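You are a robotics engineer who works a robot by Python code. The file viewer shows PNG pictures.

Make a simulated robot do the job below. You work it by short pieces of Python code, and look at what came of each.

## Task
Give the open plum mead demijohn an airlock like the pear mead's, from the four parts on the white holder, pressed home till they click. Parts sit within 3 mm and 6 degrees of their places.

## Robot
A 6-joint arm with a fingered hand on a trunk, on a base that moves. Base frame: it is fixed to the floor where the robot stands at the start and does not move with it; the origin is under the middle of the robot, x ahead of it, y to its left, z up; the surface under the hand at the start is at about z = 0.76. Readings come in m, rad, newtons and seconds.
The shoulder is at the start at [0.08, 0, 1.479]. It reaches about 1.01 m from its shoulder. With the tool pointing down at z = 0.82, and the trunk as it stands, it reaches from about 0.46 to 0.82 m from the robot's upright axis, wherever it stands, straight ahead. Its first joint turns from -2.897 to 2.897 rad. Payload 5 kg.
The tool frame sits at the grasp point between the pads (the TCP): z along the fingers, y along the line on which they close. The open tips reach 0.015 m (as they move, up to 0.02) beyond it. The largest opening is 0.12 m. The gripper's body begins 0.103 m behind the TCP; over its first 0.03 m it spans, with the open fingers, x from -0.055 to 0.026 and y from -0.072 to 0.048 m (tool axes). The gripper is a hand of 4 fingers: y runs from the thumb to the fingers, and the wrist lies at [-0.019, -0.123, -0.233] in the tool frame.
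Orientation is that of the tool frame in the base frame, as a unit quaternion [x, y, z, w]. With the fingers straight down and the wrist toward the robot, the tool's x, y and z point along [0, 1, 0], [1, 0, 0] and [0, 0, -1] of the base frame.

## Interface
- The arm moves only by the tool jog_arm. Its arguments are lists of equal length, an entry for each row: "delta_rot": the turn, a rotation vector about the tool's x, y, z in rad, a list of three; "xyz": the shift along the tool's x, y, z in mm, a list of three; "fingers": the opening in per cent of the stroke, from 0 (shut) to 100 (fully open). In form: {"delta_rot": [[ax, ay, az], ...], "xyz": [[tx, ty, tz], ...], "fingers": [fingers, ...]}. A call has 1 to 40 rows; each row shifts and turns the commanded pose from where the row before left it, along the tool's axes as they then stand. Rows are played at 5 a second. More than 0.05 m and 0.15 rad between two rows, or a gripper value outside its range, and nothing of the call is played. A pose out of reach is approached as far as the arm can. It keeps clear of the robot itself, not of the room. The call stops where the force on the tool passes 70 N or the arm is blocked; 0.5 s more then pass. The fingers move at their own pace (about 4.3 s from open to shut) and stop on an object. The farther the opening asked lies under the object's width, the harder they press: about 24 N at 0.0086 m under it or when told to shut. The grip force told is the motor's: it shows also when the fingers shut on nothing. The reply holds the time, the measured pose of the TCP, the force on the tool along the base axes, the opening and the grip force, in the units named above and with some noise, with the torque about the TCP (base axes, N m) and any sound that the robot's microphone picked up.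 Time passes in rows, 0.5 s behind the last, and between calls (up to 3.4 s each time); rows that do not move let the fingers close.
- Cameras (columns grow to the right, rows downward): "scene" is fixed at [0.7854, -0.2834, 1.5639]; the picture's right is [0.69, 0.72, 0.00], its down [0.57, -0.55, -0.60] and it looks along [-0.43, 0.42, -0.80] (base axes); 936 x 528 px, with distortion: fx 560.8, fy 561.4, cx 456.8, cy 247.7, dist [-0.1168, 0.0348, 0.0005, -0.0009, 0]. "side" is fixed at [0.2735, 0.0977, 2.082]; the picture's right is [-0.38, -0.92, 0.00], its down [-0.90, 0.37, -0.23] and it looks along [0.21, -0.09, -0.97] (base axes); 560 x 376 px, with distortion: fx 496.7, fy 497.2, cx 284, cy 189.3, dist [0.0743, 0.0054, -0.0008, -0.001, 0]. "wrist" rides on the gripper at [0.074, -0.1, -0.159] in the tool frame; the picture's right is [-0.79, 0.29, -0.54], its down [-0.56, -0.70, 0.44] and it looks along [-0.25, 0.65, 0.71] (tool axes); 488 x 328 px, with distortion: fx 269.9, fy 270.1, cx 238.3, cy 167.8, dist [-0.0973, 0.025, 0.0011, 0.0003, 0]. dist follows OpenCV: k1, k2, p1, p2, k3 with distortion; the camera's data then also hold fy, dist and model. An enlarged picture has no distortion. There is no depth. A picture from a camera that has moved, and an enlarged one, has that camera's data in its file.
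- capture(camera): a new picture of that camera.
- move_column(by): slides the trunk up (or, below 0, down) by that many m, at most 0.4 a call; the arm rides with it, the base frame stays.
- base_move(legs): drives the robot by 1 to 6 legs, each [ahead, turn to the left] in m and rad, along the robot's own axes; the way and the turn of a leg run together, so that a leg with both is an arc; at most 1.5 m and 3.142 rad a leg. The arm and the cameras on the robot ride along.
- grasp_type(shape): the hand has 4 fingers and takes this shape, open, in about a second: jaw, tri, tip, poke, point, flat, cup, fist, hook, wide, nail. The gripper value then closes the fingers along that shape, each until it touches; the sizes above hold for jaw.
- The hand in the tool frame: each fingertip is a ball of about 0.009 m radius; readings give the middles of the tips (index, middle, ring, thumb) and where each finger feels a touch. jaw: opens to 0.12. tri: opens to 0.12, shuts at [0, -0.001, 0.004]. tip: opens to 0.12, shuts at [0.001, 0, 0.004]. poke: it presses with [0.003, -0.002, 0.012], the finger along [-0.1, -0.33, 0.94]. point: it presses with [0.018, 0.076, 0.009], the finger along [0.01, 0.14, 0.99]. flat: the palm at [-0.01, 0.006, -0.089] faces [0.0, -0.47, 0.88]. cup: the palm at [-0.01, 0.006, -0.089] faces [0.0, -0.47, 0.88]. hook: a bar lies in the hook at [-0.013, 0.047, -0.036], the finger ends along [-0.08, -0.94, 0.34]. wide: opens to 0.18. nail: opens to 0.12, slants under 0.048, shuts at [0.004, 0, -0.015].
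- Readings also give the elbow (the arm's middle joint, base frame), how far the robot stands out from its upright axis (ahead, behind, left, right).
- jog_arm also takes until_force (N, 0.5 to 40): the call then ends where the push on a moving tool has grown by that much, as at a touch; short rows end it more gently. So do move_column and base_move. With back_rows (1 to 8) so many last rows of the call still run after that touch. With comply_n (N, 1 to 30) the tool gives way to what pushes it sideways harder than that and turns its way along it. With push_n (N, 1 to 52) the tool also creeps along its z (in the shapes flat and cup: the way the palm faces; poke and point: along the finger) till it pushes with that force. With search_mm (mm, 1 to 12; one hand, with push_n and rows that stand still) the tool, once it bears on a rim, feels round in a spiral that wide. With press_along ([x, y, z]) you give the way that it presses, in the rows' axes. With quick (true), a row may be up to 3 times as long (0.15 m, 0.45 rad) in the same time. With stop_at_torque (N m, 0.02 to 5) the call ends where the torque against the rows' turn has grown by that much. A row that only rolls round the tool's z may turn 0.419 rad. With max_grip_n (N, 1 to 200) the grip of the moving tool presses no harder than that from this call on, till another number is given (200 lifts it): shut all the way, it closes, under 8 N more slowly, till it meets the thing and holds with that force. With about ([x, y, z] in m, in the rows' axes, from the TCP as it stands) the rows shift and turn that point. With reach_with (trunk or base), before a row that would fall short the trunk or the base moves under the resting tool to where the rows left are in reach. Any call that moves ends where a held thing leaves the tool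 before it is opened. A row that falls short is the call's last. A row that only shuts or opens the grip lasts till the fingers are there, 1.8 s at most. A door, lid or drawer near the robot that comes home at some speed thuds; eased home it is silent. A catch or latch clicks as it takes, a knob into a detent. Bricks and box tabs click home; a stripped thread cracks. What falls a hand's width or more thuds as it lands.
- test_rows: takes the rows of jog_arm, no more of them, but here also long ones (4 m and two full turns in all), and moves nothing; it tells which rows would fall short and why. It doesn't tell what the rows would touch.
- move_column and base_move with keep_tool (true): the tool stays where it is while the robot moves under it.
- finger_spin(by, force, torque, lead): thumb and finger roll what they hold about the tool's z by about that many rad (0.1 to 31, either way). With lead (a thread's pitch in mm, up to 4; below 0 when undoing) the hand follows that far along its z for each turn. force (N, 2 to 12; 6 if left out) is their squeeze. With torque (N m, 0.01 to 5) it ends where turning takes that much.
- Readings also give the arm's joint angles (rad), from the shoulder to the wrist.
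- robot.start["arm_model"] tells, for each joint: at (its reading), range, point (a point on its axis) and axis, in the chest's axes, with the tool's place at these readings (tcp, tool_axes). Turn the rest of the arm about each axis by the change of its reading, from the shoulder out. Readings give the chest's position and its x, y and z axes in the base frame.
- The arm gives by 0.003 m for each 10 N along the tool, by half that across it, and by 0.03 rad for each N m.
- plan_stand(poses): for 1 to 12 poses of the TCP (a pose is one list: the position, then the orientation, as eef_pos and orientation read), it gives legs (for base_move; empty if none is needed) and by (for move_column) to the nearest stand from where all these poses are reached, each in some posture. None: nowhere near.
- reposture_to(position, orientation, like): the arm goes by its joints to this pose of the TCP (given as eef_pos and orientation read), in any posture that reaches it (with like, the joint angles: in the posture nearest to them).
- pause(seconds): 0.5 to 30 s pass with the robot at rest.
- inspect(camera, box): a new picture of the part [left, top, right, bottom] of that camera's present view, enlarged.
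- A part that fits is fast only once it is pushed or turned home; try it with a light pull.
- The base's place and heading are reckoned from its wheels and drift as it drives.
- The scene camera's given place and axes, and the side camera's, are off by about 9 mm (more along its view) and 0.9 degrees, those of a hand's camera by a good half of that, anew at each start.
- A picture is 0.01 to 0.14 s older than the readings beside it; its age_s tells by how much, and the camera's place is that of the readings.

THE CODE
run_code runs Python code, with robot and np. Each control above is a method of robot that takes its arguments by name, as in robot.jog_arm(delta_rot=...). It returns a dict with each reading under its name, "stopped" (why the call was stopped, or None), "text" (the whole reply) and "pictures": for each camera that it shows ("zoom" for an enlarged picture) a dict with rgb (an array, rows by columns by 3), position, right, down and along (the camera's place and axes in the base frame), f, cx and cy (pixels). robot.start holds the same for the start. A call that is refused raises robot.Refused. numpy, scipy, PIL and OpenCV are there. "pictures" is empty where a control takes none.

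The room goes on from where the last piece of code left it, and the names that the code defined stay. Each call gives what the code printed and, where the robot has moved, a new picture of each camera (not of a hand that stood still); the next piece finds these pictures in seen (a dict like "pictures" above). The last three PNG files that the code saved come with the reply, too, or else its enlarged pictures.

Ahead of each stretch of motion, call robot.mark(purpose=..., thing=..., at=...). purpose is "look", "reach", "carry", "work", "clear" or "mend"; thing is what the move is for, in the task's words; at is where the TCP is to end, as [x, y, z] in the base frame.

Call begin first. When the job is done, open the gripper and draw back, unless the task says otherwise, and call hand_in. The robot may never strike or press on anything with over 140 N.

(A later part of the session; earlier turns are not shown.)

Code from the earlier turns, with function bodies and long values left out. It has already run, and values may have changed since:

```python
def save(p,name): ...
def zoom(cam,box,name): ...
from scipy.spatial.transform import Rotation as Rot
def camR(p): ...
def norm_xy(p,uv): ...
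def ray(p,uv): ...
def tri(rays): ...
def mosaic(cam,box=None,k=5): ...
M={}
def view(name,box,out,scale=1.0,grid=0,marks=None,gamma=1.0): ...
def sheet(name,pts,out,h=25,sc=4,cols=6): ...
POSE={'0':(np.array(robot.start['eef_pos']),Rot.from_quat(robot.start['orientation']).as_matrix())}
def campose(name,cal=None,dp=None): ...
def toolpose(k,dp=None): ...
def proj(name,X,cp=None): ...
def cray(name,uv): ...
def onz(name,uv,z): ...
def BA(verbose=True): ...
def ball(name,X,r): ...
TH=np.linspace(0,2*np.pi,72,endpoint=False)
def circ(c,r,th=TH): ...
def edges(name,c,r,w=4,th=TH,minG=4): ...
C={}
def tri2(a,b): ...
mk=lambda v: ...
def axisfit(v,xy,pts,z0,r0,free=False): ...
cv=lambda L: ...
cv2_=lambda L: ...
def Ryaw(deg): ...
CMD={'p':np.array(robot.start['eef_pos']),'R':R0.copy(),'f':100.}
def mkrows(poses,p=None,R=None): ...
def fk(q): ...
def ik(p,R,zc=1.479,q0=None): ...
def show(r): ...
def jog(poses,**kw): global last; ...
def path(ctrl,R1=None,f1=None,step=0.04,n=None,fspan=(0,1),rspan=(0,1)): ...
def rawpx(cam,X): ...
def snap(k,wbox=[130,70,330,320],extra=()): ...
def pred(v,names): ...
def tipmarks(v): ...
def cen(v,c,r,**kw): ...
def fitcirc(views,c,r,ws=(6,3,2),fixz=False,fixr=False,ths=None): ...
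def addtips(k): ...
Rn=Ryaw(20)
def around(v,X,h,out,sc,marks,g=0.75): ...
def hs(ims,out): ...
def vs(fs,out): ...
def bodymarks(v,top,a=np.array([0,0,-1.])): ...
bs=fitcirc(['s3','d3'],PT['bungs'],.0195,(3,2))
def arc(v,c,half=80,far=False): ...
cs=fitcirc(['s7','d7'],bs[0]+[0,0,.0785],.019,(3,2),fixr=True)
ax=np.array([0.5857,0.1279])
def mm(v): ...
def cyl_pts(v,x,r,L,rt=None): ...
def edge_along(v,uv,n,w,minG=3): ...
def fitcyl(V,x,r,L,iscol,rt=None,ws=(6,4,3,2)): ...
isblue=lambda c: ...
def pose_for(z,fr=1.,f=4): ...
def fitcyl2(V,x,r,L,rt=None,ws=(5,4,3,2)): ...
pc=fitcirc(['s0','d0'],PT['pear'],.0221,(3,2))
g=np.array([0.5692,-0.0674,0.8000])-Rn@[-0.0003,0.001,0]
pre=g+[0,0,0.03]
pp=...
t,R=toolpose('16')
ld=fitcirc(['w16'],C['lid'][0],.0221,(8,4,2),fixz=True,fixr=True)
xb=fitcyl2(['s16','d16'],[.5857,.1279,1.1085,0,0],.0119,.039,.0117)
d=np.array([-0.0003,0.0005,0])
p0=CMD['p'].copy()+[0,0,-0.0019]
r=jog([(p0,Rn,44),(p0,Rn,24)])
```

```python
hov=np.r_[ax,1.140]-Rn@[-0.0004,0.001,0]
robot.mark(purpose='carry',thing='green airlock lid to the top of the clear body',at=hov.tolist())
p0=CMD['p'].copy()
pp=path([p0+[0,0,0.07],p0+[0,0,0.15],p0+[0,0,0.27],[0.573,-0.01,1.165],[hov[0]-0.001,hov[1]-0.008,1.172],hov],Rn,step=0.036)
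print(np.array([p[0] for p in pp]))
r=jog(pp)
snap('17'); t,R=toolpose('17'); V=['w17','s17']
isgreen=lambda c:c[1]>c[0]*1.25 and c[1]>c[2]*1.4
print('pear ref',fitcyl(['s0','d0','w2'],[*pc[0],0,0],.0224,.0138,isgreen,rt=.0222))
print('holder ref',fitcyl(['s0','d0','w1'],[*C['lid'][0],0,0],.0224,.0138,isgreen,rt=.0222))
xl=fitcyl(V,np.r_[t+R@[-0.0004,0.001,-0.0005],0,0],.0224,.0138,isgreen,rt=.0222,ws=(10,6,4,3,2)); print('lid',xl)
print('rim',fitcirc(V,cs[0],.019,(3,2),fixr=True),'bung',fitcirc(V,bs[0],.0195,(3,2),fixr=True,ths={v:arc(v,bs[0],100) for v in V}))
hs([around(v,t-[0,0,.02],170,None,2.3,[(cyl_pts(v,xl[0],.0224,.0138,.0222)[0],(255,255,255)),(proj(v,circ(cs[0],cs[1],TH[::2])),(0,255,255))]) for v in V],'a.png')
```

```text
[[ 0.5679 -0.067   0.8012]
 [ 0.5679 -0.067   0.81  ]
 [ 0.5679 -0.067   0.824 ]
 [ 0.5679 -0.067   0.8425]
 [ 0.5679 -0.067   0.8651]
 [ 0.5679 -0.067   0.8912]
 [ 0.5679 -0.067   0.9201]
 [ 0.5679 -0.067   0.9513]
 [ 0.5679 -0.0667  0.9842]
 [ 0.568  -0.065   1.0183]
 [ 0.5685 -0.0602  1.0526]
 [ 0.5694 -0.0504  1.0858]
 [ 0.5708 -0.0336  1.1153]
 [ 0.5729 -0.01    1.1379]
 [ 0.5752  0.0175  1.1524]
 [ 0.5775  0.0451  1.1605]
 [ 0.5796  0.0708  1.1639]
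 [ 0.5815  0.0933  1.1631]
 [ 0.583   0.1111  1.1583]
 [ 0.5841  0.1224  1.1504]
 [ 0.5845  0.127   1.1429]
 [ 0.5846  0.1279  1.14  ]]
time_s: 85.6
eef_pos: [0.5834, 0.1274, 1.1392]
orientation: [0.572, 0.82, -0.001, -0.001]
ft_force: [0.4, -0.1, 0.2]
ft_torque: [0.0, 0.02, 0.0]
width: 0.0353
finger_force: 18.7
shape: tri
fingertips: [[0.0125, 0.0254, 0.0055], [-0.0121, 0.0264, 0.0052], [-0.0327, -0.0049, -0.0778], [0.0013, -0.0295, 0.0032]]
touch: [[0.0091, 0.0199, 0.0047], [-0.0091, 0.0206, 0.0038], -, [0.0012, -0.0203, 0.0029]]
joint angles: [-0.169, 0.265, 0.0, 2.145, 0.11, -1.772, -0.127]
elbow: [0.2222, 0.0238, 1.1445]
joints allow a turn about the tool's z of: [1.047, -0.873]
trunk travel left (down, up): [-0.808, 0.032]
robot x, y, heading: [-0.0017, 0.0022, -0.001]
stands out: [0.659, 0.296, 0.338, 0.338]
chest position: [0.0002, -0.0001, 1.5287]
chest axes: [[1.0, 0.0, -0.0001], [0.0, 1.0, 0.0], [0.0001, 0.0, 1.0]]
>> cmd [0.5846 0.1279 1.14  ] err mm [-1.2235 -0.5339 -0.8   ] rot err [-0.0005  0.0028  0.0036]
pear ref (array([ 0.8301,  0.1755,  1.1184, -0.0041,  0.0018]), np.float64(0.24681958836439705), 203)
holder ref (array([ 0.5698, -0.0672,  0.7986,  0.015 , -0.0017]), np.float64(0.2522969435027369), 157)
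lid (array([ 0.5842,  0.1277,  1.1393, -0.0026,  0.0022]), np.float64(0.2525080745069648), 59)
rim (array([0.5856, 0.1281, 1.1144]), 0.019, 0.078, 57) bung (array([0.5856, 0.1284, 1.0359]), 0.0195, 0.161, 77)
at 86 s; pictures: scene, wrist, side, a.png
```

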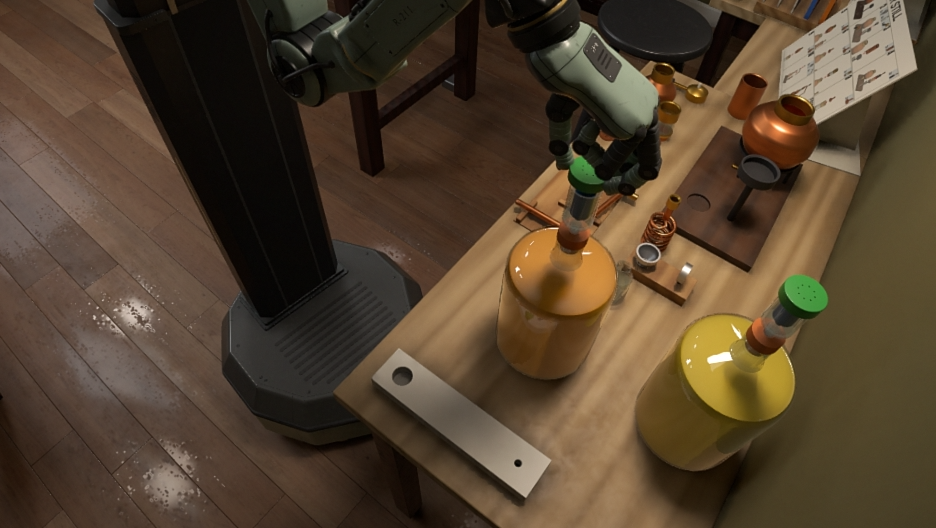

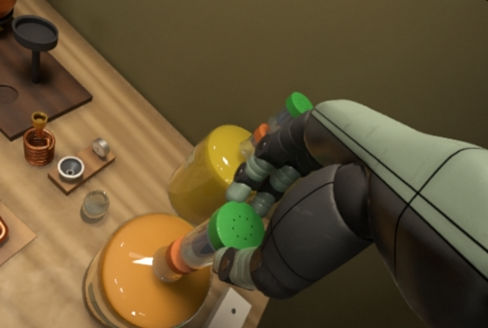

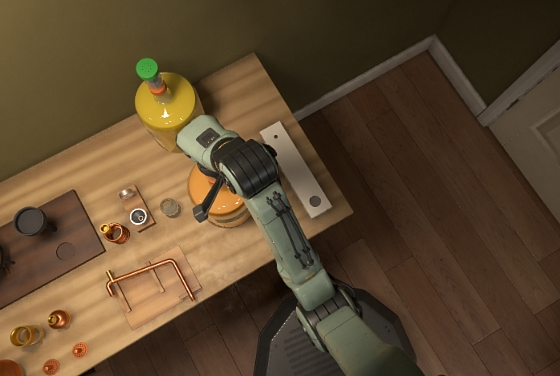

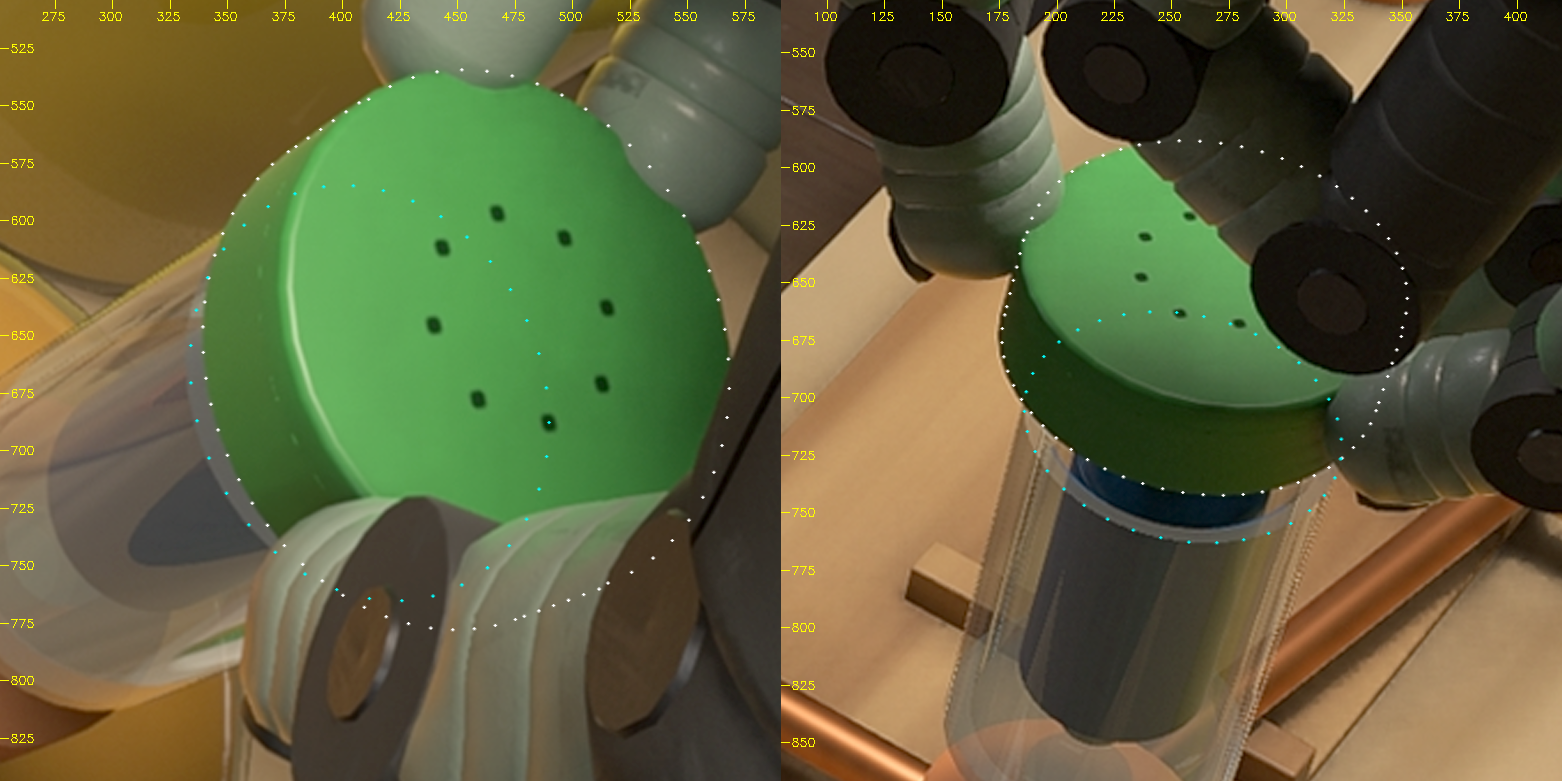

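```python
p0=CMD['p'].copy(); d=np.array([0.0012,0.0002,0]); rel=R.T@(xl[0][:3]-t)
robot.mark(purpose='work',thing='press the green airlock lid home on the clear body',at=(t+d+[0,0,-0.021]).tolist())
r=jog([(p0+d*fr+[0,0,-z],Rn,20) for fr,z in [(.5,.003),(1,.006),(1,.008),(1,.009)]])
snap('18'); t,R=toolpose('18'); V=['w18','s18']
xl=fitcyl(V,np.r_[t+R@rel,0,0],.0224,.0138,isgreen,rt=.0222,ws=(8,6,4,3,2)); print('lid',xl,'need',ax-xl[0][:2])
hs([around(v,t-[0,0,.02],170,None,2.3,[(cyl_pts(v,xl[0],.0224,.0138,.0222)[0],(255,255,255)),(cyl_pts(v,np.r_[cs[0],0,0],.019,.058)[0],(0,255,255))]) for v in V],'a.png')
```

```text
time_s: 86.5
eef_pos: [0.5847, 0.1286, 1.131]
orientation: [0.571, 0.821, 0.0, 0.0]
ft_force: [-0.1, -0.4, -0.5]
ft_torque: [0.03, -0.01, 0.04]
width: 0.0352
finger_force: 24.3
shape: tri
fingertips: [[0.0107, 0.0258, 0.0046], [-0.011, 0.0276, 0.0052], [-0.0327, -0.0049, -0.0778], [0.0014, -0.0282, 0.0034]]
touch: [[0.0092, 0.0198, 0.0052], [-0.0087, 0.0222, 0.0042], -, [0.0009, -0.0205, 0.0028]]
joint angles: [-0.169, 0.255, 0.0, 2.128, 0.11, -1.744, -0.129]
elbow: [0.2163, 0.0253, 1.143]
joints allow a turn about the tool's z of: [1.047, -1.047]
trunk travel left (down, up): [-0.808, 0.032]
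robot x, y, heading: [-0.0017, 0.0022, -0.001]
stands out: [0.661, 0.296, 0.338, 0.338]
chest position: [0.0001, -0.0001, 1.5287]
chest axes: [[1.0, 0.0, 0.0], [0.0, 1.0, 0.0], [0.0, 0.0, 1.0]]
>> cmd [0.5858 0.1281 1.131 ] err mm [-1.1235  0.4661  0.    ] rot err [0.     0.     0.0063]
lid (array([0.5861, 0.1281, 1.1305, 0.0135, 0.0476]), np.float64(0.24180495325876203), 60) need [-0.0004 -0.0002]
at 87 s; pictures: scene, wrist, side, a.png
```

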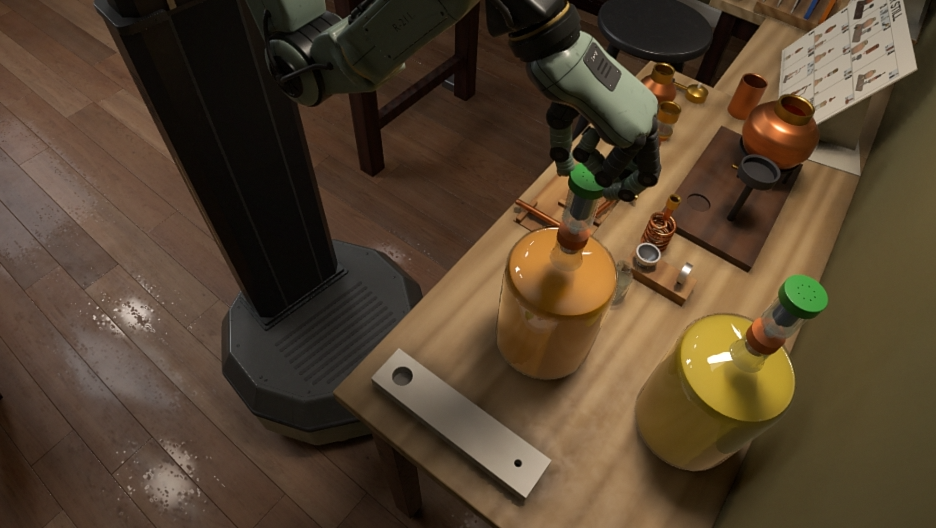

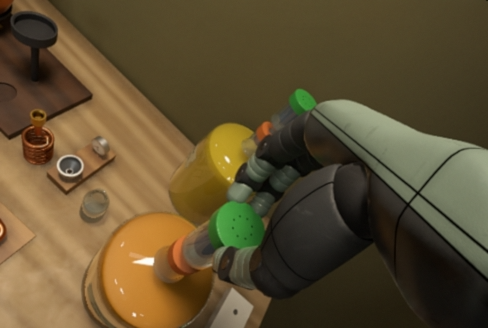

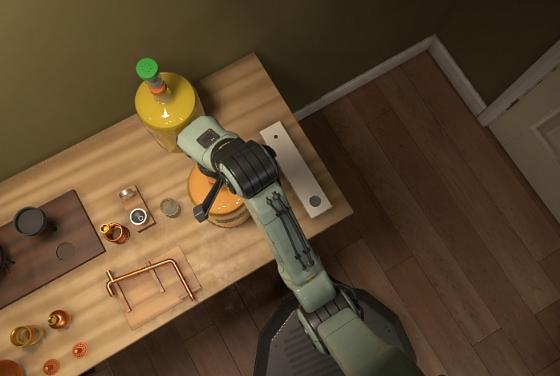

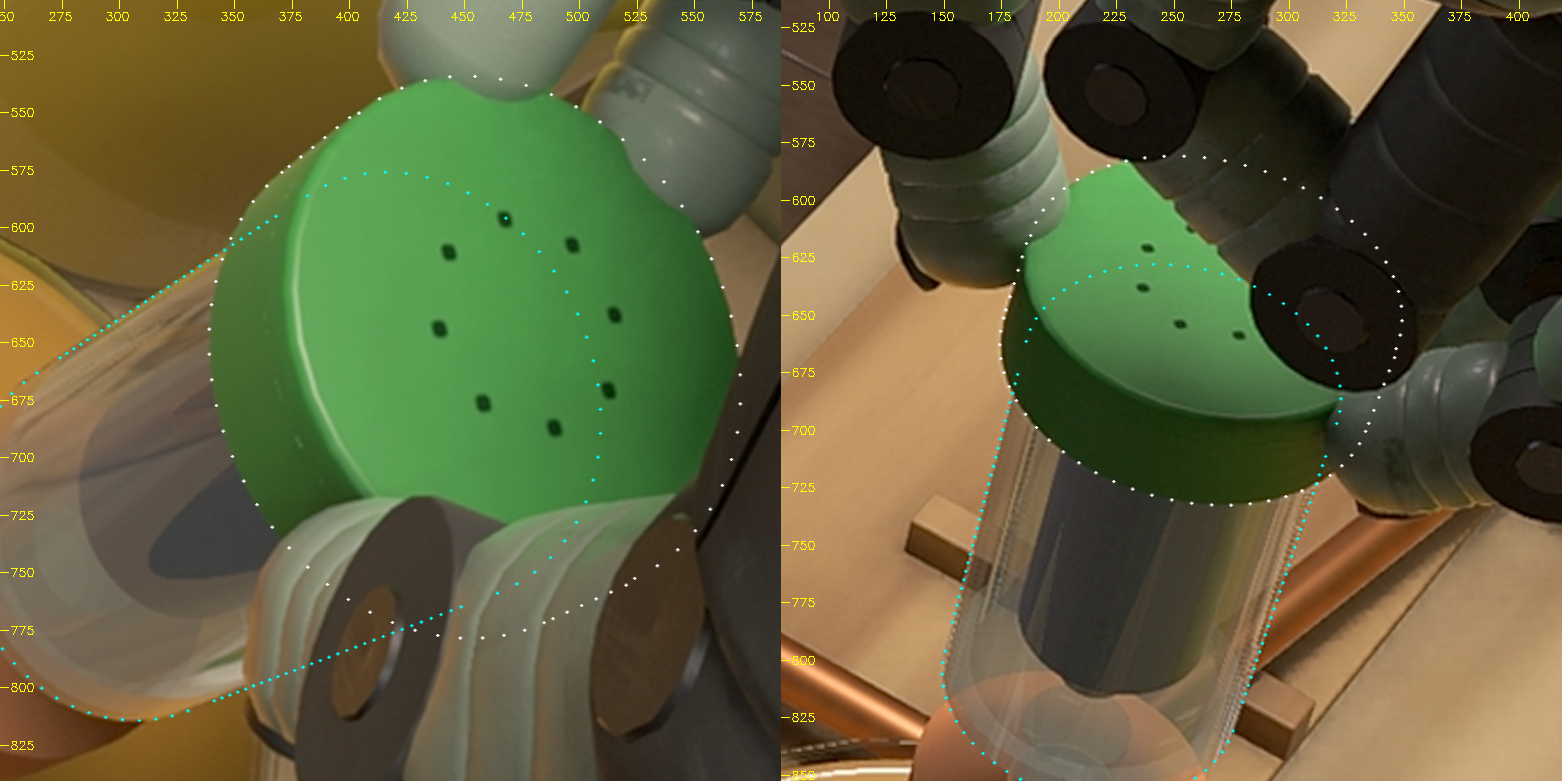

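```python
p0=CMD['p'].copy()
r=jog([(p0+[0,0,-z],Rn,20) for z in [.002,.004,.006,.008,.010]],until_force=3.5)
if not r['stopped'] and r['ft_force'][2]<3.5:
    r=jog([(p0+[0,0,-z],Rn,20) for z in [.0125,.015,.0175,.0195,.0215,.023]],until_force=25)
zoom('scene',[545,160,625,245],'b');zoom('wrist',[160,160,300,290],'a')
```

```text
time_s: 88.0
eef_pos: [0.5865, 0.1289, 1.1202]
orientation: [0.572, 0.82, 0.0, 0.0]
ft_force: [0.7, 0.3, 0.0]
ft_torque: [-0.02, 0.0, -0.04]
width: 0.0352
finger_force: 24.6
shape: tri
fingertips: [[0.0107, 0.0258, 0.0046], [-0.011, 0.0276, 0.0052], [-0.0327, -0.0049, -0.0778], [0.0014, -0.0282, 0.0034]]
touch: [[0.0087, 0.0203, 0.0049], [-0.0094, 0.0225, 0.004], -, [0.0008, -0.0215, 0.0031]]
joint angles: [-0.171, 0.237, 0.0, 2.114, 0.108, -1.714, -0.131]
elbow: [0.2126, 0.0214, 1.1415]
joints allow a turn about the tool's z of: [1.222, -1.047]
trunk travel left (down, up): [-0.808, 0.032]
robot x, y, heading: [-0.0017, 0.0022, -0.001]
stands out: [0.661, 0.296, 0.338, 0.338]
chest position: [0.0002, -0.0001, 1.5287]
chest axes: [[1.0, 0.0, -0.0001], [0.0, 1.0, 0.0], [0.0001, 0.0, 1.0]]
>> cmd [0.5858 0.1281 1.121 ] err mm [ 0.6765  0.7661 -0.8   ] rot err [0.     0.     0.0036]
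time_s: 89.6
eef_pos: [0.5855, 0.1284, 1.1157]
orientation: [0.572, 0.821, 0.004, 0.004]
ft_force: [-0.7, 0.0, 16.1]
ft_torque: [0.0, 0.01, 0.07]
width: 0.0356
finger_force: 24.1
shape: tri
fingertips: [[0.0106, 0.0254, 0.0034], [-0.0111, 0.0265, 0.004], [-0.0327, -0.0049, -0.0778], [0.0014, -0.0282, 0.0034]]
touch: [[0.0083, 0.0208, 0.0041], [-0.009, 0.021, 0.0029], -, [0.0009, -0.0219, 0.0027]]
joint angles: [-0.169, 0.227, 0.0, 2.107, 0.112, -1.684, -0.136]
elbow: [0.2068, 0.0225, 1.1396]
joints allow a turn about the tool's z of: [1.222, -1.047]
trunk travel left (down, up): [-0.808, 0.032]
robot x, y, heading: [-0.0017, 0.0022, -0.001]
stands out: [0.661, 0.296, 0.338, 0.338]
chest position: [-0.0028, -0.0008, 1.5292]
chest axes: [[1.0, 0.0, 0.0017], [0.0, 1.0, 0.0004], [-0.0017, -0.0004, 1.0]]
heard: snap
>> cmd [0.5858 0.1281 1.108 ] err mm [-0.3235  0.2661  7.7   ] rot err [ 0.002  -0.0111  0.0047]
b (526, 936, 3) {'position': array([ 0.7854, -0.2834,  1.5639]), 'right': array([0.6946, 0.7194, 0.    ]), 'down': array([ 0.5738, -0.554 , -0.6033]), 'along': array([-0.434 ,  0.419 , -0.7975]), 'f': 3423.9, 'cx': -323.0, 'cy': 542.3, 'age_s': 0.09}
a (327, 488, 3) {'position': array([0.4623, 0.162 , 1.2745]), 'right': array([ 0.5394, -0.64  ,  0.5472]), 'down': array([-0.4583, -0.7683, -0.4469]), 'along': array([ 0.7064, -0.0098, -0.7077]), 'f': 663.5, 'cx': 265.2, 'cy': 19.2, 'age_s': 0.031}
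at 90 s; pictures: scene, wrist, side, b.png, a.png
```

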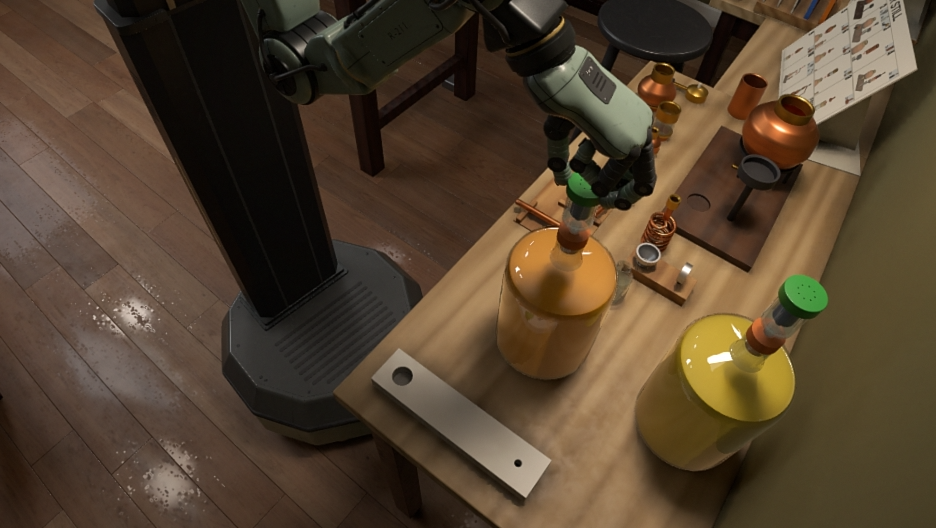

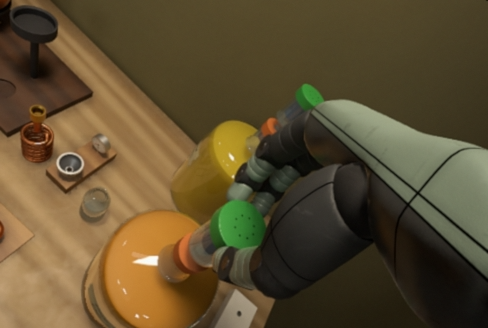

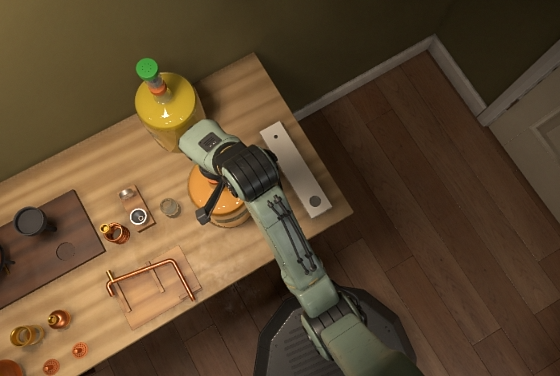

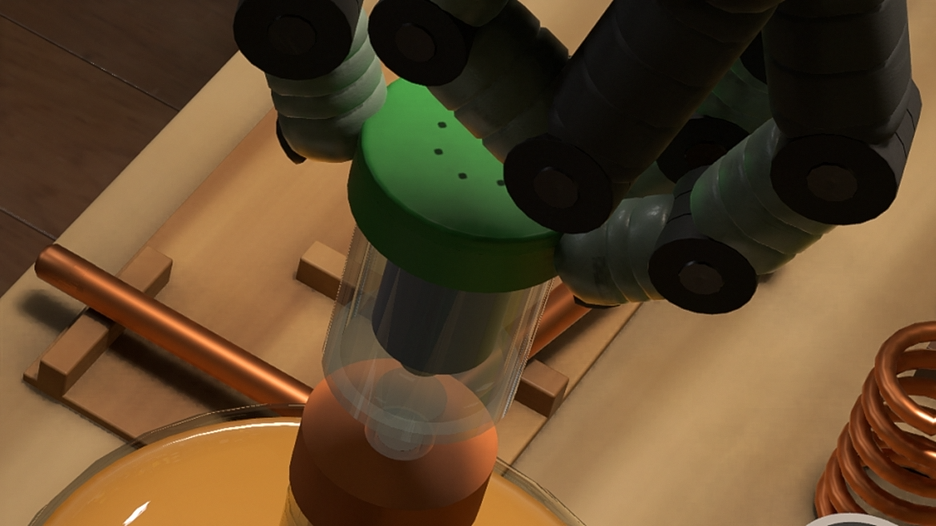

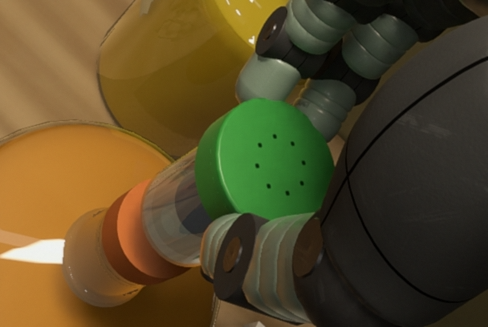

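```python
p0=CMD['p'].copy()
robot.mark(purpose='work',thing='light pull on the green airlock lid to check that it holds',at=[p0[0],p0[1],1.1175])
r=jog([(p0+[0,0,z],Rn,20) for z in [.003,.0055,.0075,.009,.009,.009]])
fz=r['mean force'][2]; dz=float(np.clip((fz+1.8)/1.9,0,2.2))*0.001; print(fz,dz)
if dz>0.0003 and 'heard' not in r['text'] and np.hypot(*r['mean force'][:2])<2.0:
    p0=CMD['p'].copy()
    r=jog([(p0+[0,0,z],Rn,20) for z in [dz/2,dz,dz,dz]])
zoom('scene',[545,160,625,265],'b')
```

```text
time_s: 90.8
eef_pos: [0.5854, 0.1284, 1.1164]
orientation: [0.571, 0.821, 0.0, 0.001]
ft_force: [-1.2, 2.5, 1.1]
mean force: [-1.25, 1.56, 1.28]
ft_torque: [0.03, -0.03, -0.01]
width: 0.0351
finger_force: 23.9
shape: tri
fingertips: [[0.011, 0.0257, 0.0053], [-0.0111, 0.0265, 0.004], [-0.0327, -0.0049, -0.0778], [0.0014, -0.0282, 0.0034]]
touch: [[0.0078, 0.0198, 0.0044], [-0.0088, 0.021, 0.0037], -, [0.0007, -0.0217, 0.0035]]
joint angles: [-0.169, 0.234, 0.0, 2.11, 0.11, -1.703, -0.134]
elbow: [0.2113, 0.0222, 1.1414]
joints allow a turn about the tool's z of: [1.222, -1.047]
trunk travel left (down, up): [-0.808, 0.032]
robot x, y, heading: [-0.0017, 0.0022, -0.001]
stands out: [0.661, 0.296, 0.338, 0.338]
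chest position: [0.001, 0.0001, 1.5282]
chest axes: [[1.0, 0.0001, 0.0004], [-0.0001, 1.0, -0.0002], [-0.0004, 0.0002, 1.0]]
>> cmd [0.5858 0.1281 1.117 ] err mm [-0.4235  0.2661 -0.6   ] rot err [-0.0011 -0.0016  0.0063]
1.28 0.0016210526315789476
time_s: 91.7
eef_pos: [0.5857, 0.1265, 1.1196]
orientation: [0.572, 0.82, -0.001, 0.001]
ft_force: [-0.1, -0.2, 0.1]
mean force: [-0.16, 0.25, 0.29]
ft_torque: [0.01, 0.0, 0.01]
width: 0.0351
finger_force: 23.6
shape: tri
fingertips: [[0.0112, 0.0261, 0.0047], [-0.0111, 0.0265, 0.004], [-0.0327, -0.0049, -0.0778], [0.0002, -0.0284, 0.0035]]
touch: [[0.009, 0.0201, 0.0043], [-0.009, 0.0218, 0.0045], -, [0.0001, -0.0225, 0.0028]]
joint angles: [-0.168, 0.236, 0.0, 2.112, 0.11, -1.709, -0.134]
elbow: [0.2119, 0.0225, 1.1426]
joints allow a turn about the tool's z of: [1.222, -1.047]
trunk travel left (down, up): [-0.808, 0.032]
robot x, y, heading: [-0.0017, 0.0022, -0.001]
stands out: [0.662, 0.296, 0.338, 0.338]
chest position: [0.0014, -0.0003, 1.5283]
chest axes: [[1.0, -0.0001, 0.0], [0.0001, 1.0, 0.0001], [0.0, -0.0001, 1.0]]
heard: pop
>> cmd [0.5858 0.1281 1.1186] err mm [-0.1235 -1.6339  0.9789] rot err [-0.0028 -0.0005  0.0036]
b (526, 936, 3) {'position': array([ 0.7854, -0.2834,  1.5639]), 'right': array([0.6946, 0.7194, 0.    ]), 'down': array([ 0.5738, -0.554 , -0.6033]), 'along': array([-0.434 ,  0.419 , -0.7975]), 'f': 2774.8, 'cx': -173.0, 'cy': 439.5, 'age_s': 0.121}
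at 92 s; pictures: scene, wrist, side, b.png
```

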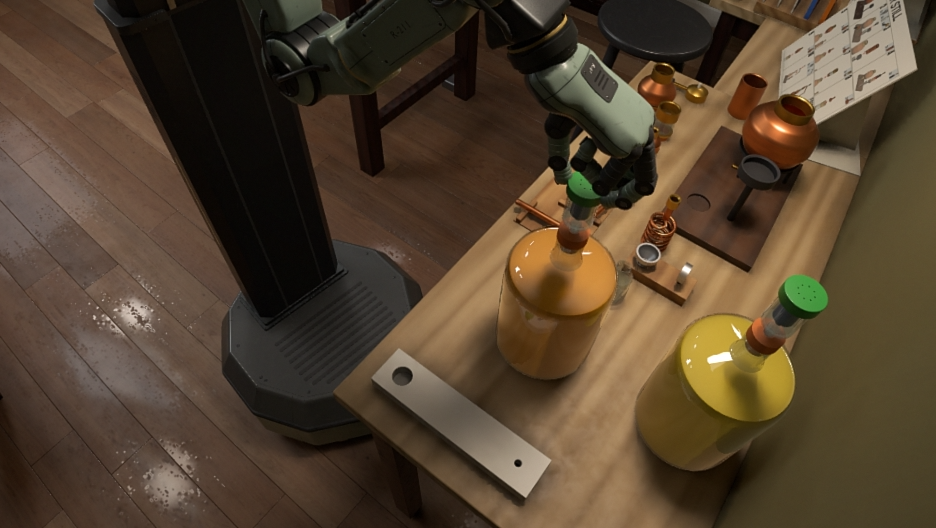

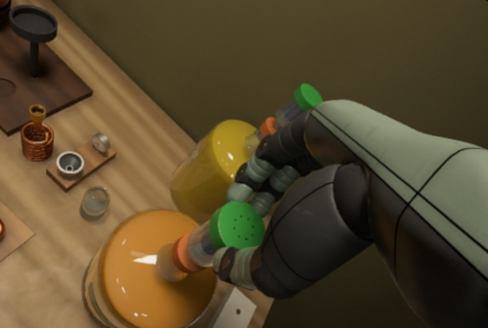

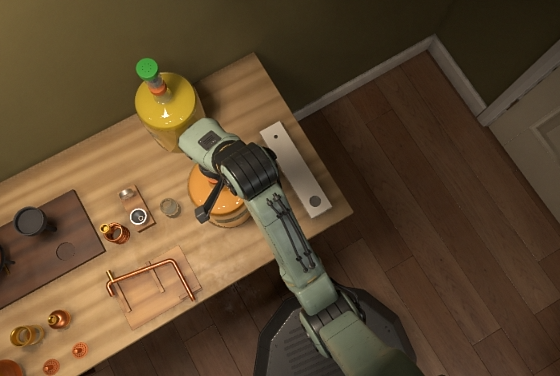

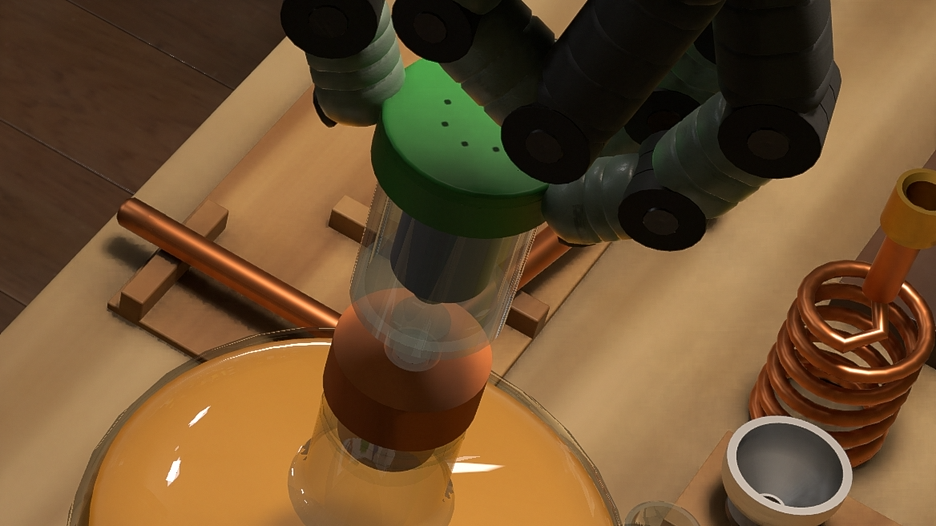

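```python
def measure(k,dz=0.,out='a.png'):
    snap(k); t,R=toolpose(k); V=['w'+k,'s'+k]
    xl=fitcyl(V,np.r_[ax,1.1184+dz,0,0],.0224,.0138,isgreen,rt=.0222,ws=(10,6,4,3,2)); print('lid',xl)
    b1=fitcirc(V,bs[0]+[0,0,dz],.0195,(6,3,2),fixr=True,ths={v:arc(v,bs[0],100) for v in V}); print('bung top',b1)
    b2=fitcirc(V,b1[0]-[0,0,.016],.0195,(4,3,2),fixr=True,ths={v:arc(v,bs[0],80) for v in V}); print('flange bottom',b2)
    def mm(v): return [(proj(v,circ(c[0],c[1],TH[::2])),(0,255,0)) for c in (b1,b2)]+[(cyl_pts(v,xl[0],.0224,.0138,.0222)[0],(255,255,255)),(cyl_pts(v,np.r_[cs[0],0,0],.019,.058)[0],(0,255,255))]
    hs([around(V[0],cs[0]-[0,0,.04],220,None,1.8,mm(V[0])),around(V[1],cs[0]-[0,0,.045],190,None,2.1,mm(V[1]))],out)
    return t,R,xl,b1,b2
t,R,xl,b1,b2=measure('19',0.002)
```

```text
lid (array([0.5865, 0.127 , 1.1195, 0.0248, 0.0007]), np.float64(0.260604789451199), 60)
bung top (array([0.5858, 0.1275, 1.0373]), 0.0195, 0.066, 71)
flange bottom (array([0.5856, 0.1276, 1.0214]), 0.0195, 0.066, 78)
at 92 s; pictures: a.png
```

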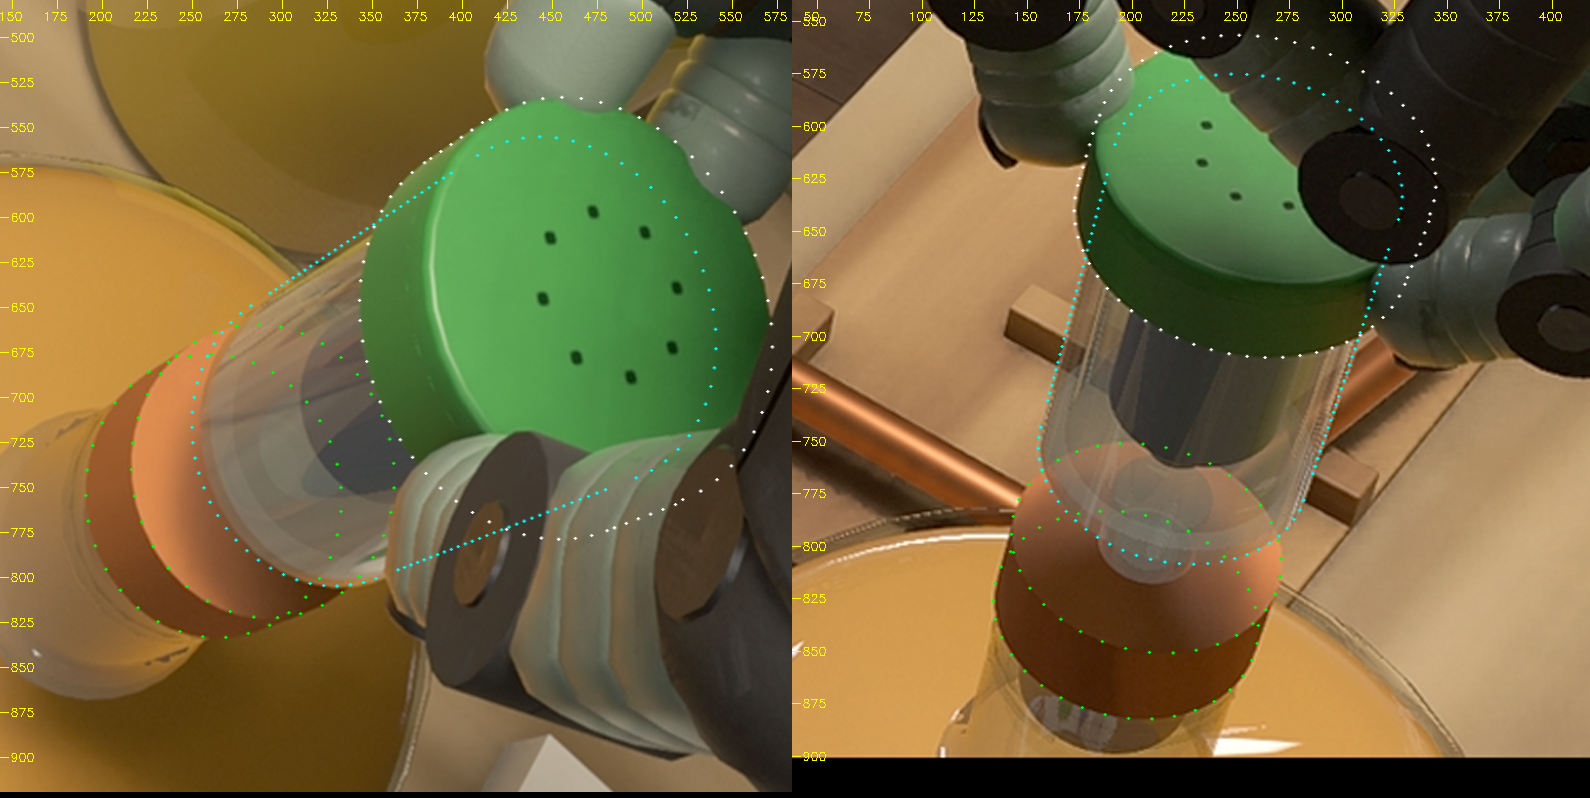

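```python
CMD['p']=t.copy(); Rc=CMD['R'].copy()
a=xl[0][:3]-b2[0]; a/=np.linalg.norm(a); w=np.cross(a,[0,0,1]); ref=b2[0].copy(); t19=t.copy(); print(w)
def pose_for(dz,fr=1.):
    Qf=Rot.from_rotvec(w*fr).as_matrix(); xy=ref[:2]+(ax-ref[:2])*fr
    return (np.r_[xy,ref[2]+dz]+Qf@(t19-ref),Qf@Rc,20)
robot.mark(purpose='mend',thing='lift the airlock clear and press its bung home again in the plum mead demijohn neck',at=pose_for(-0.002)[0].tolist())
r=jog([pose_for(0.002,0.15),pose_for(0.006,0.4),pose_for(0.011,0.7),pose_for(0.016,0.9),pose_for(0.018),pose_for(0.016),pose_for(0.012),pose_for(0.008),pose_for(0.004),pose_for(0.002)],until_force=4)
t,R,xl,b1,b2=measure('20',0.003)
```

```text
[-0.0061 -0.0087  0.    ]
time_s: 94.3
eef_pos: [0.5833, 0.1304, 1.1335]
orientation: [0.572, 0.82, -0.002, 0.005]
ft_force: [-0.5, 0.5, 0.0]
ft_torque: [-0.02, 0.01, 0.01]
width: 0.0351
finger_force: 23.4
shape: tri
fingertips: [[0.0112, 0.0261, 0.0047], [-0.0111, 0.0265, 0.004], [-0.0327, -0.0049, -0.0778], [0.0002, -0.0284, 0.0035]]
touch: [[0.0091, 0.0195, 0.004], [-0.0091, 0.0223, 0.0032], -, [0.0003, -0.022, 0.0025]]
joint angles: [-0.176, 0.255, 0.0, 2.138, 0.099, -1.749, -0.129]
elbow: [0.2176, 0.0247, 1.1427]
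joints allow a turn about the tool's z of: [1.047, -1.047]
trunk travel left (down, up): [-0.808, 0.032]
robot x, y, heading: [-0.0017, 0.0022, -0.001]
stands out: [0.66, 0.296, 0.338, 0.338]
chest position: [-0.0001, -0.0002, 1.5283]
chest axes: [[1.0, 0.0, -0.0002], [0.0, 1.0, 0.0], [0.0002, 0.0, 1.0]]
stopped in row 8: the force on the tool changed by as much as was asked; the commanded pose now lies on the row's line, as far along as the tool got
>> cmd [0.5849 0.1274 1.1216] err mm [-1.6075  2.9837 11.8984] rot err [-0.003   0.0028  0.0035]
lid (array([ 0.5846,  0.1307,  1.1264, -0.3265,  0.2598]), np.float64(0.3054965206680924), 14)
bung top (array([0.5851, 0.1284, 1.0359]), 0.0195, 0.062, 43)
flange bottom (array([0.585 , 0.1286, 1.0213]), 0.0195, 0.198, 35)
at 94 s; pictures: scene, wrist, side, a.png
```

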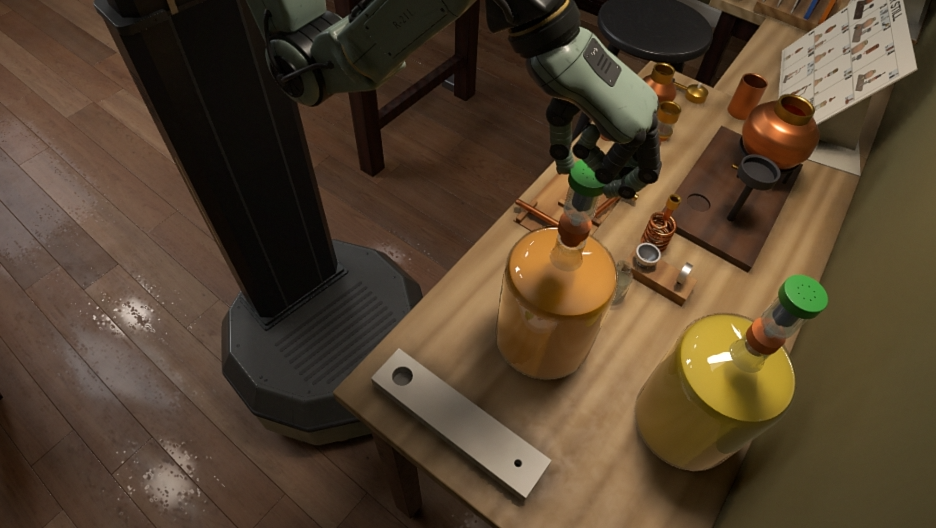

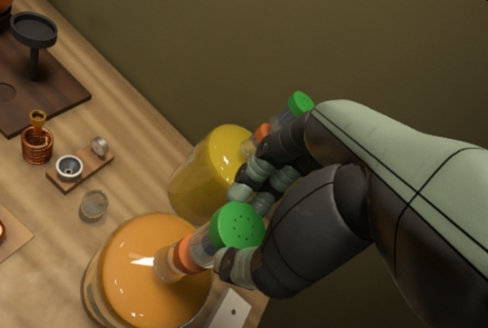

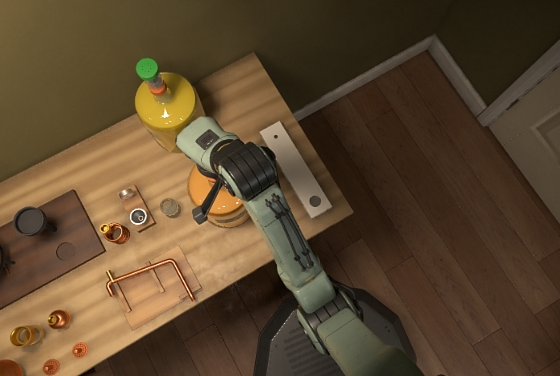

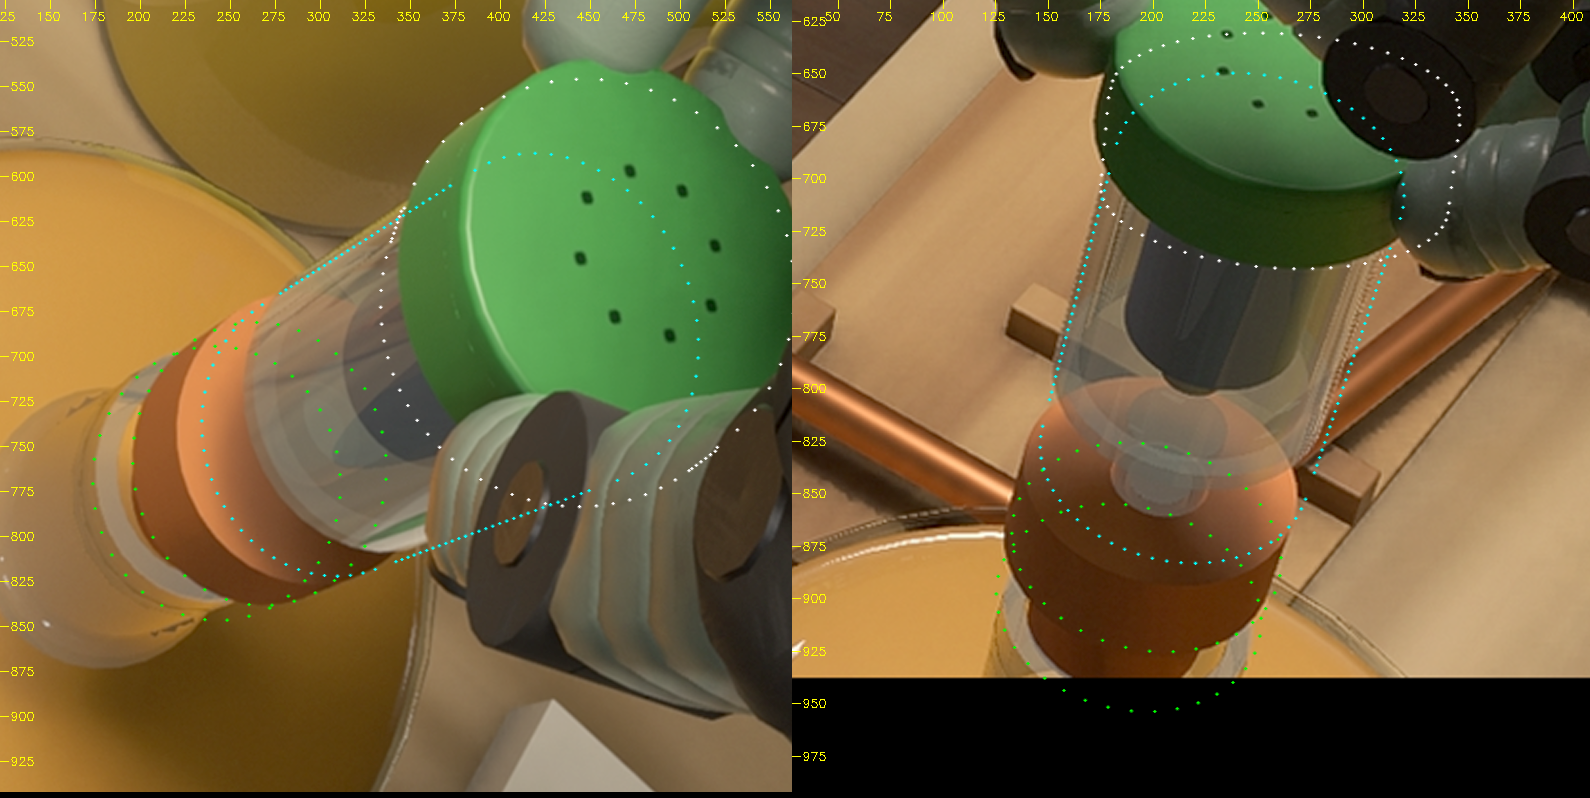

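```python
REL={'lid':POSE['19'][1].T@(np.array([0.5865,0.127,1.1195])-POSE['19'][0]),'b1':POSE['19'][1].T@(np.array([0.5858,0.1275,1.0373])-POSE['19'][0])}
def measure(k,out='a.png'):
    snap(k,extra=[C['neck'][0]-[0,0,0.04]]); t,R=toolpose(k); V=['w'+k,'s'+k]
    xl=fitcyl(V,np.r_[t+R@REL['lid'],0,0],.0224,.0138,isgreen,rt=.0222,ws=(8,6,4,3,2)); print('lid',xl)
    b1=fitcirc(V,t+R@REL['b1'],.0195,(6,3,2),fixr=True,ths={v:arc(v,bs[0],100) for v in V}); print('bung top',b1)
    b2=fitcirc(V,b1[0]-[0,0,.016],.0195,(4,3,2),fixr=True,ths={v:arc(v,bs[0],80) for v in V}); print('flange bottom',b2)
    xb=fitcyl2(V,np.r_[xl[0][:3]-[0,0,.0103],0,0],.0119,.039,.0117); print('bell',xb)
    def mm(v): return [(proj(v,circ(c[0],c[1],TH[::2])),(0,255,0)) for c in (b1,b2)]+[(cyl_pts(v,xl[0],.0224,.0138,.0222)[0],(255,255,255)),(cyl_pts(v,np.r_[xl[0][:3]-[0,0,.0103],0,0],.0119,.039)[0],(255,0,255)),(proj(v,circ(*C['neck'][:2],TH[::2])),(0,255,255))]
    hs([around(V[0],t-[0,0,.045],230,None,1.7,mm(V[0])),around(V[1],t-[0,0,.055],210,None,1.9,mm(V[1]))],out)
    return t,R,xl,b1,b2
t,R,xl,b1,b2=measure('20')
print('neck',fitcirc(['w20','s20'],C['neck'][0],.0183,(3,2),fixr=True,ths={v:arc(v,bs[0],70) for v in ['w20','s20']}))
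```

```text
lid (array([0.5842, 0.1302, 1.132 , 0.0144, 0.0276]), np.float64(0.1254941429899302), 35)
bung top (array([0.5852, 0.1286, 1.0516]), 0.0195, 0.047, 49)
flange bottom (array([0.5853, 0.1284, 1.0351]), 0.0195, 0.053, 48)
bell (array([ 0.5848,  0.1299,  1.1213,  0.0187, -0.0024]), np.float64(0.19404885188249876), 40)
neck (array([0.5855, 0.1283, 1.0196]), 0.0183, 0.029, 57)
at 94 s; pictures: a.png
```

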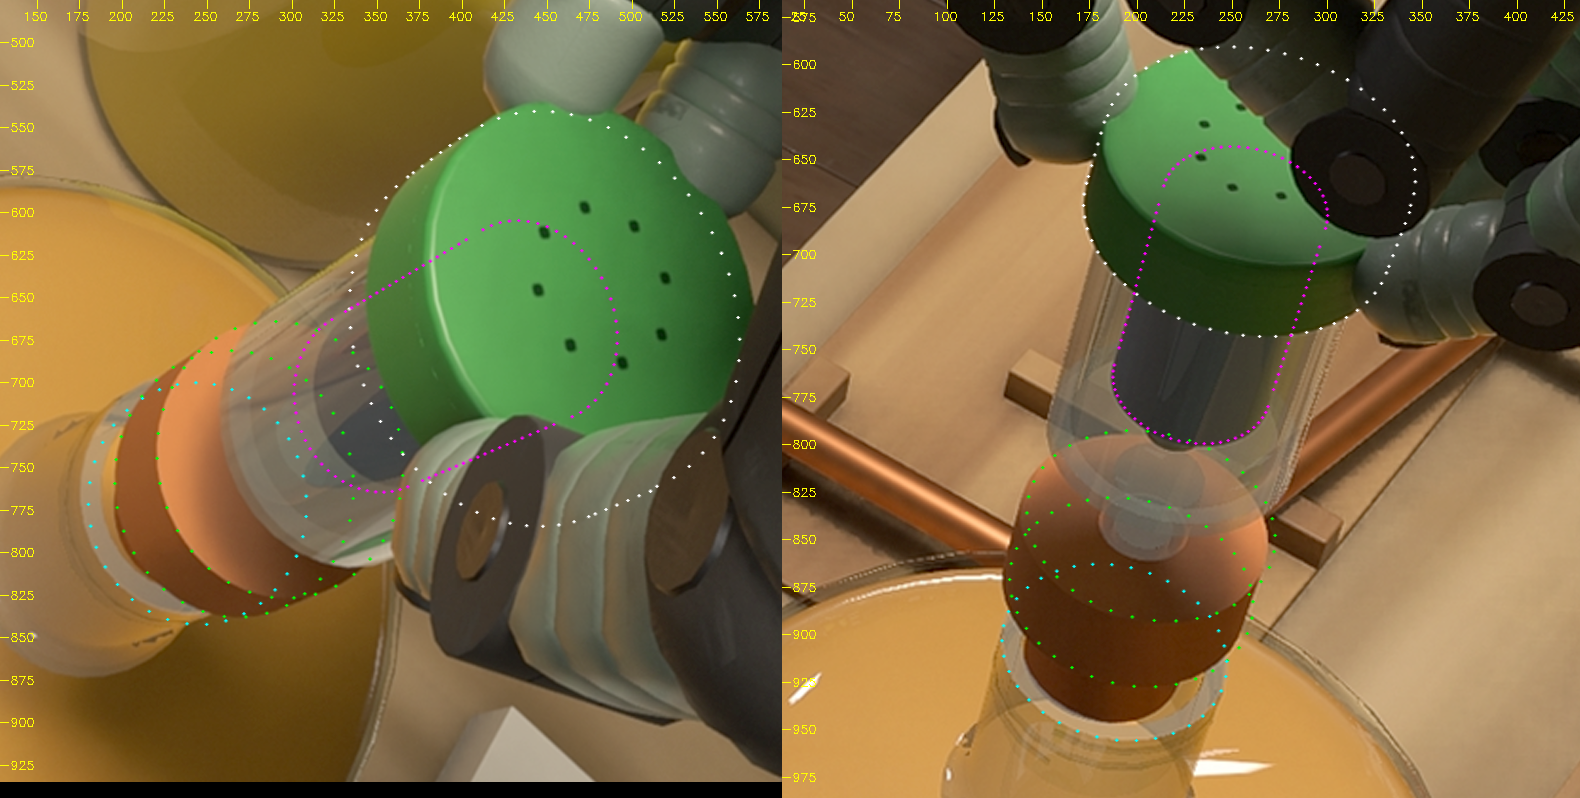

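```python
def tool_from_cam(v):
    outp=[];outR=[]
    for k in ['0','1','2','5','7','10','17','19']:
        t_,R_=POSE[k]; p=M['w'+k]; outp.append(R_.T@(p['position']-t_)); outR.append(R_.T@camR(p))
    cp=np.mean(outp,0); cR=Rot.from_matrix(outR).mean().as_matrix()
    p=M[v] if isinstance(v,str) else v; R_=camR(p)@cR.T; return p['position']-R_@cp,R_
for k in ['17','18','19','20']:
    a_,b_=tool_from_cam('w'+k); print(k,a_,POSE[k][0],Rot.from_matrix(b_@POSE[k][1].T).as_rotvec())
hs([around('w20',t-[0,0,.09],130,None,3,[(proj('w20',circ(*C['neck'][:2],TH[::2])),(0,255,255))]),around('s20',t-[0,0,.1],110,None,3.5,[(proj('s20',circ(*C['neck'][:2],TH[::2])),(0,255,255))])],'a.png')
view('w20',None,'b.png',1.2,50,[(cyl_pts('w20',np.r_[0.8301,0.1755,1.1184,0,0],.0224,.0138,.0222)[0],(255,255,255)),(proj('w20',circ(*C['neck'][:2],TH[::2])),(0,255,255))])
```

```text
17 [0.583  0.1279 1.1406] [0.5834 0.1274 1.1392] [-0.0011 -0.0032  0.0009]
18 [0.5852 0.1279 1.1311] [0.5847 0.1286 1.131 ] [-0.0035 -0.0007 -0.002 ]
19 [0.5857 0.1272 1.119 ] [0.5857 0.1265 1.1196] [0.001  0.0002 0.0007]
20 [0.5841 0.1304 1.1343] [0.5833 0.1304 1.1335] [ 0.0024 -0.0001  0.0009]
at 94 s; pictures: a.png, b.png
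```

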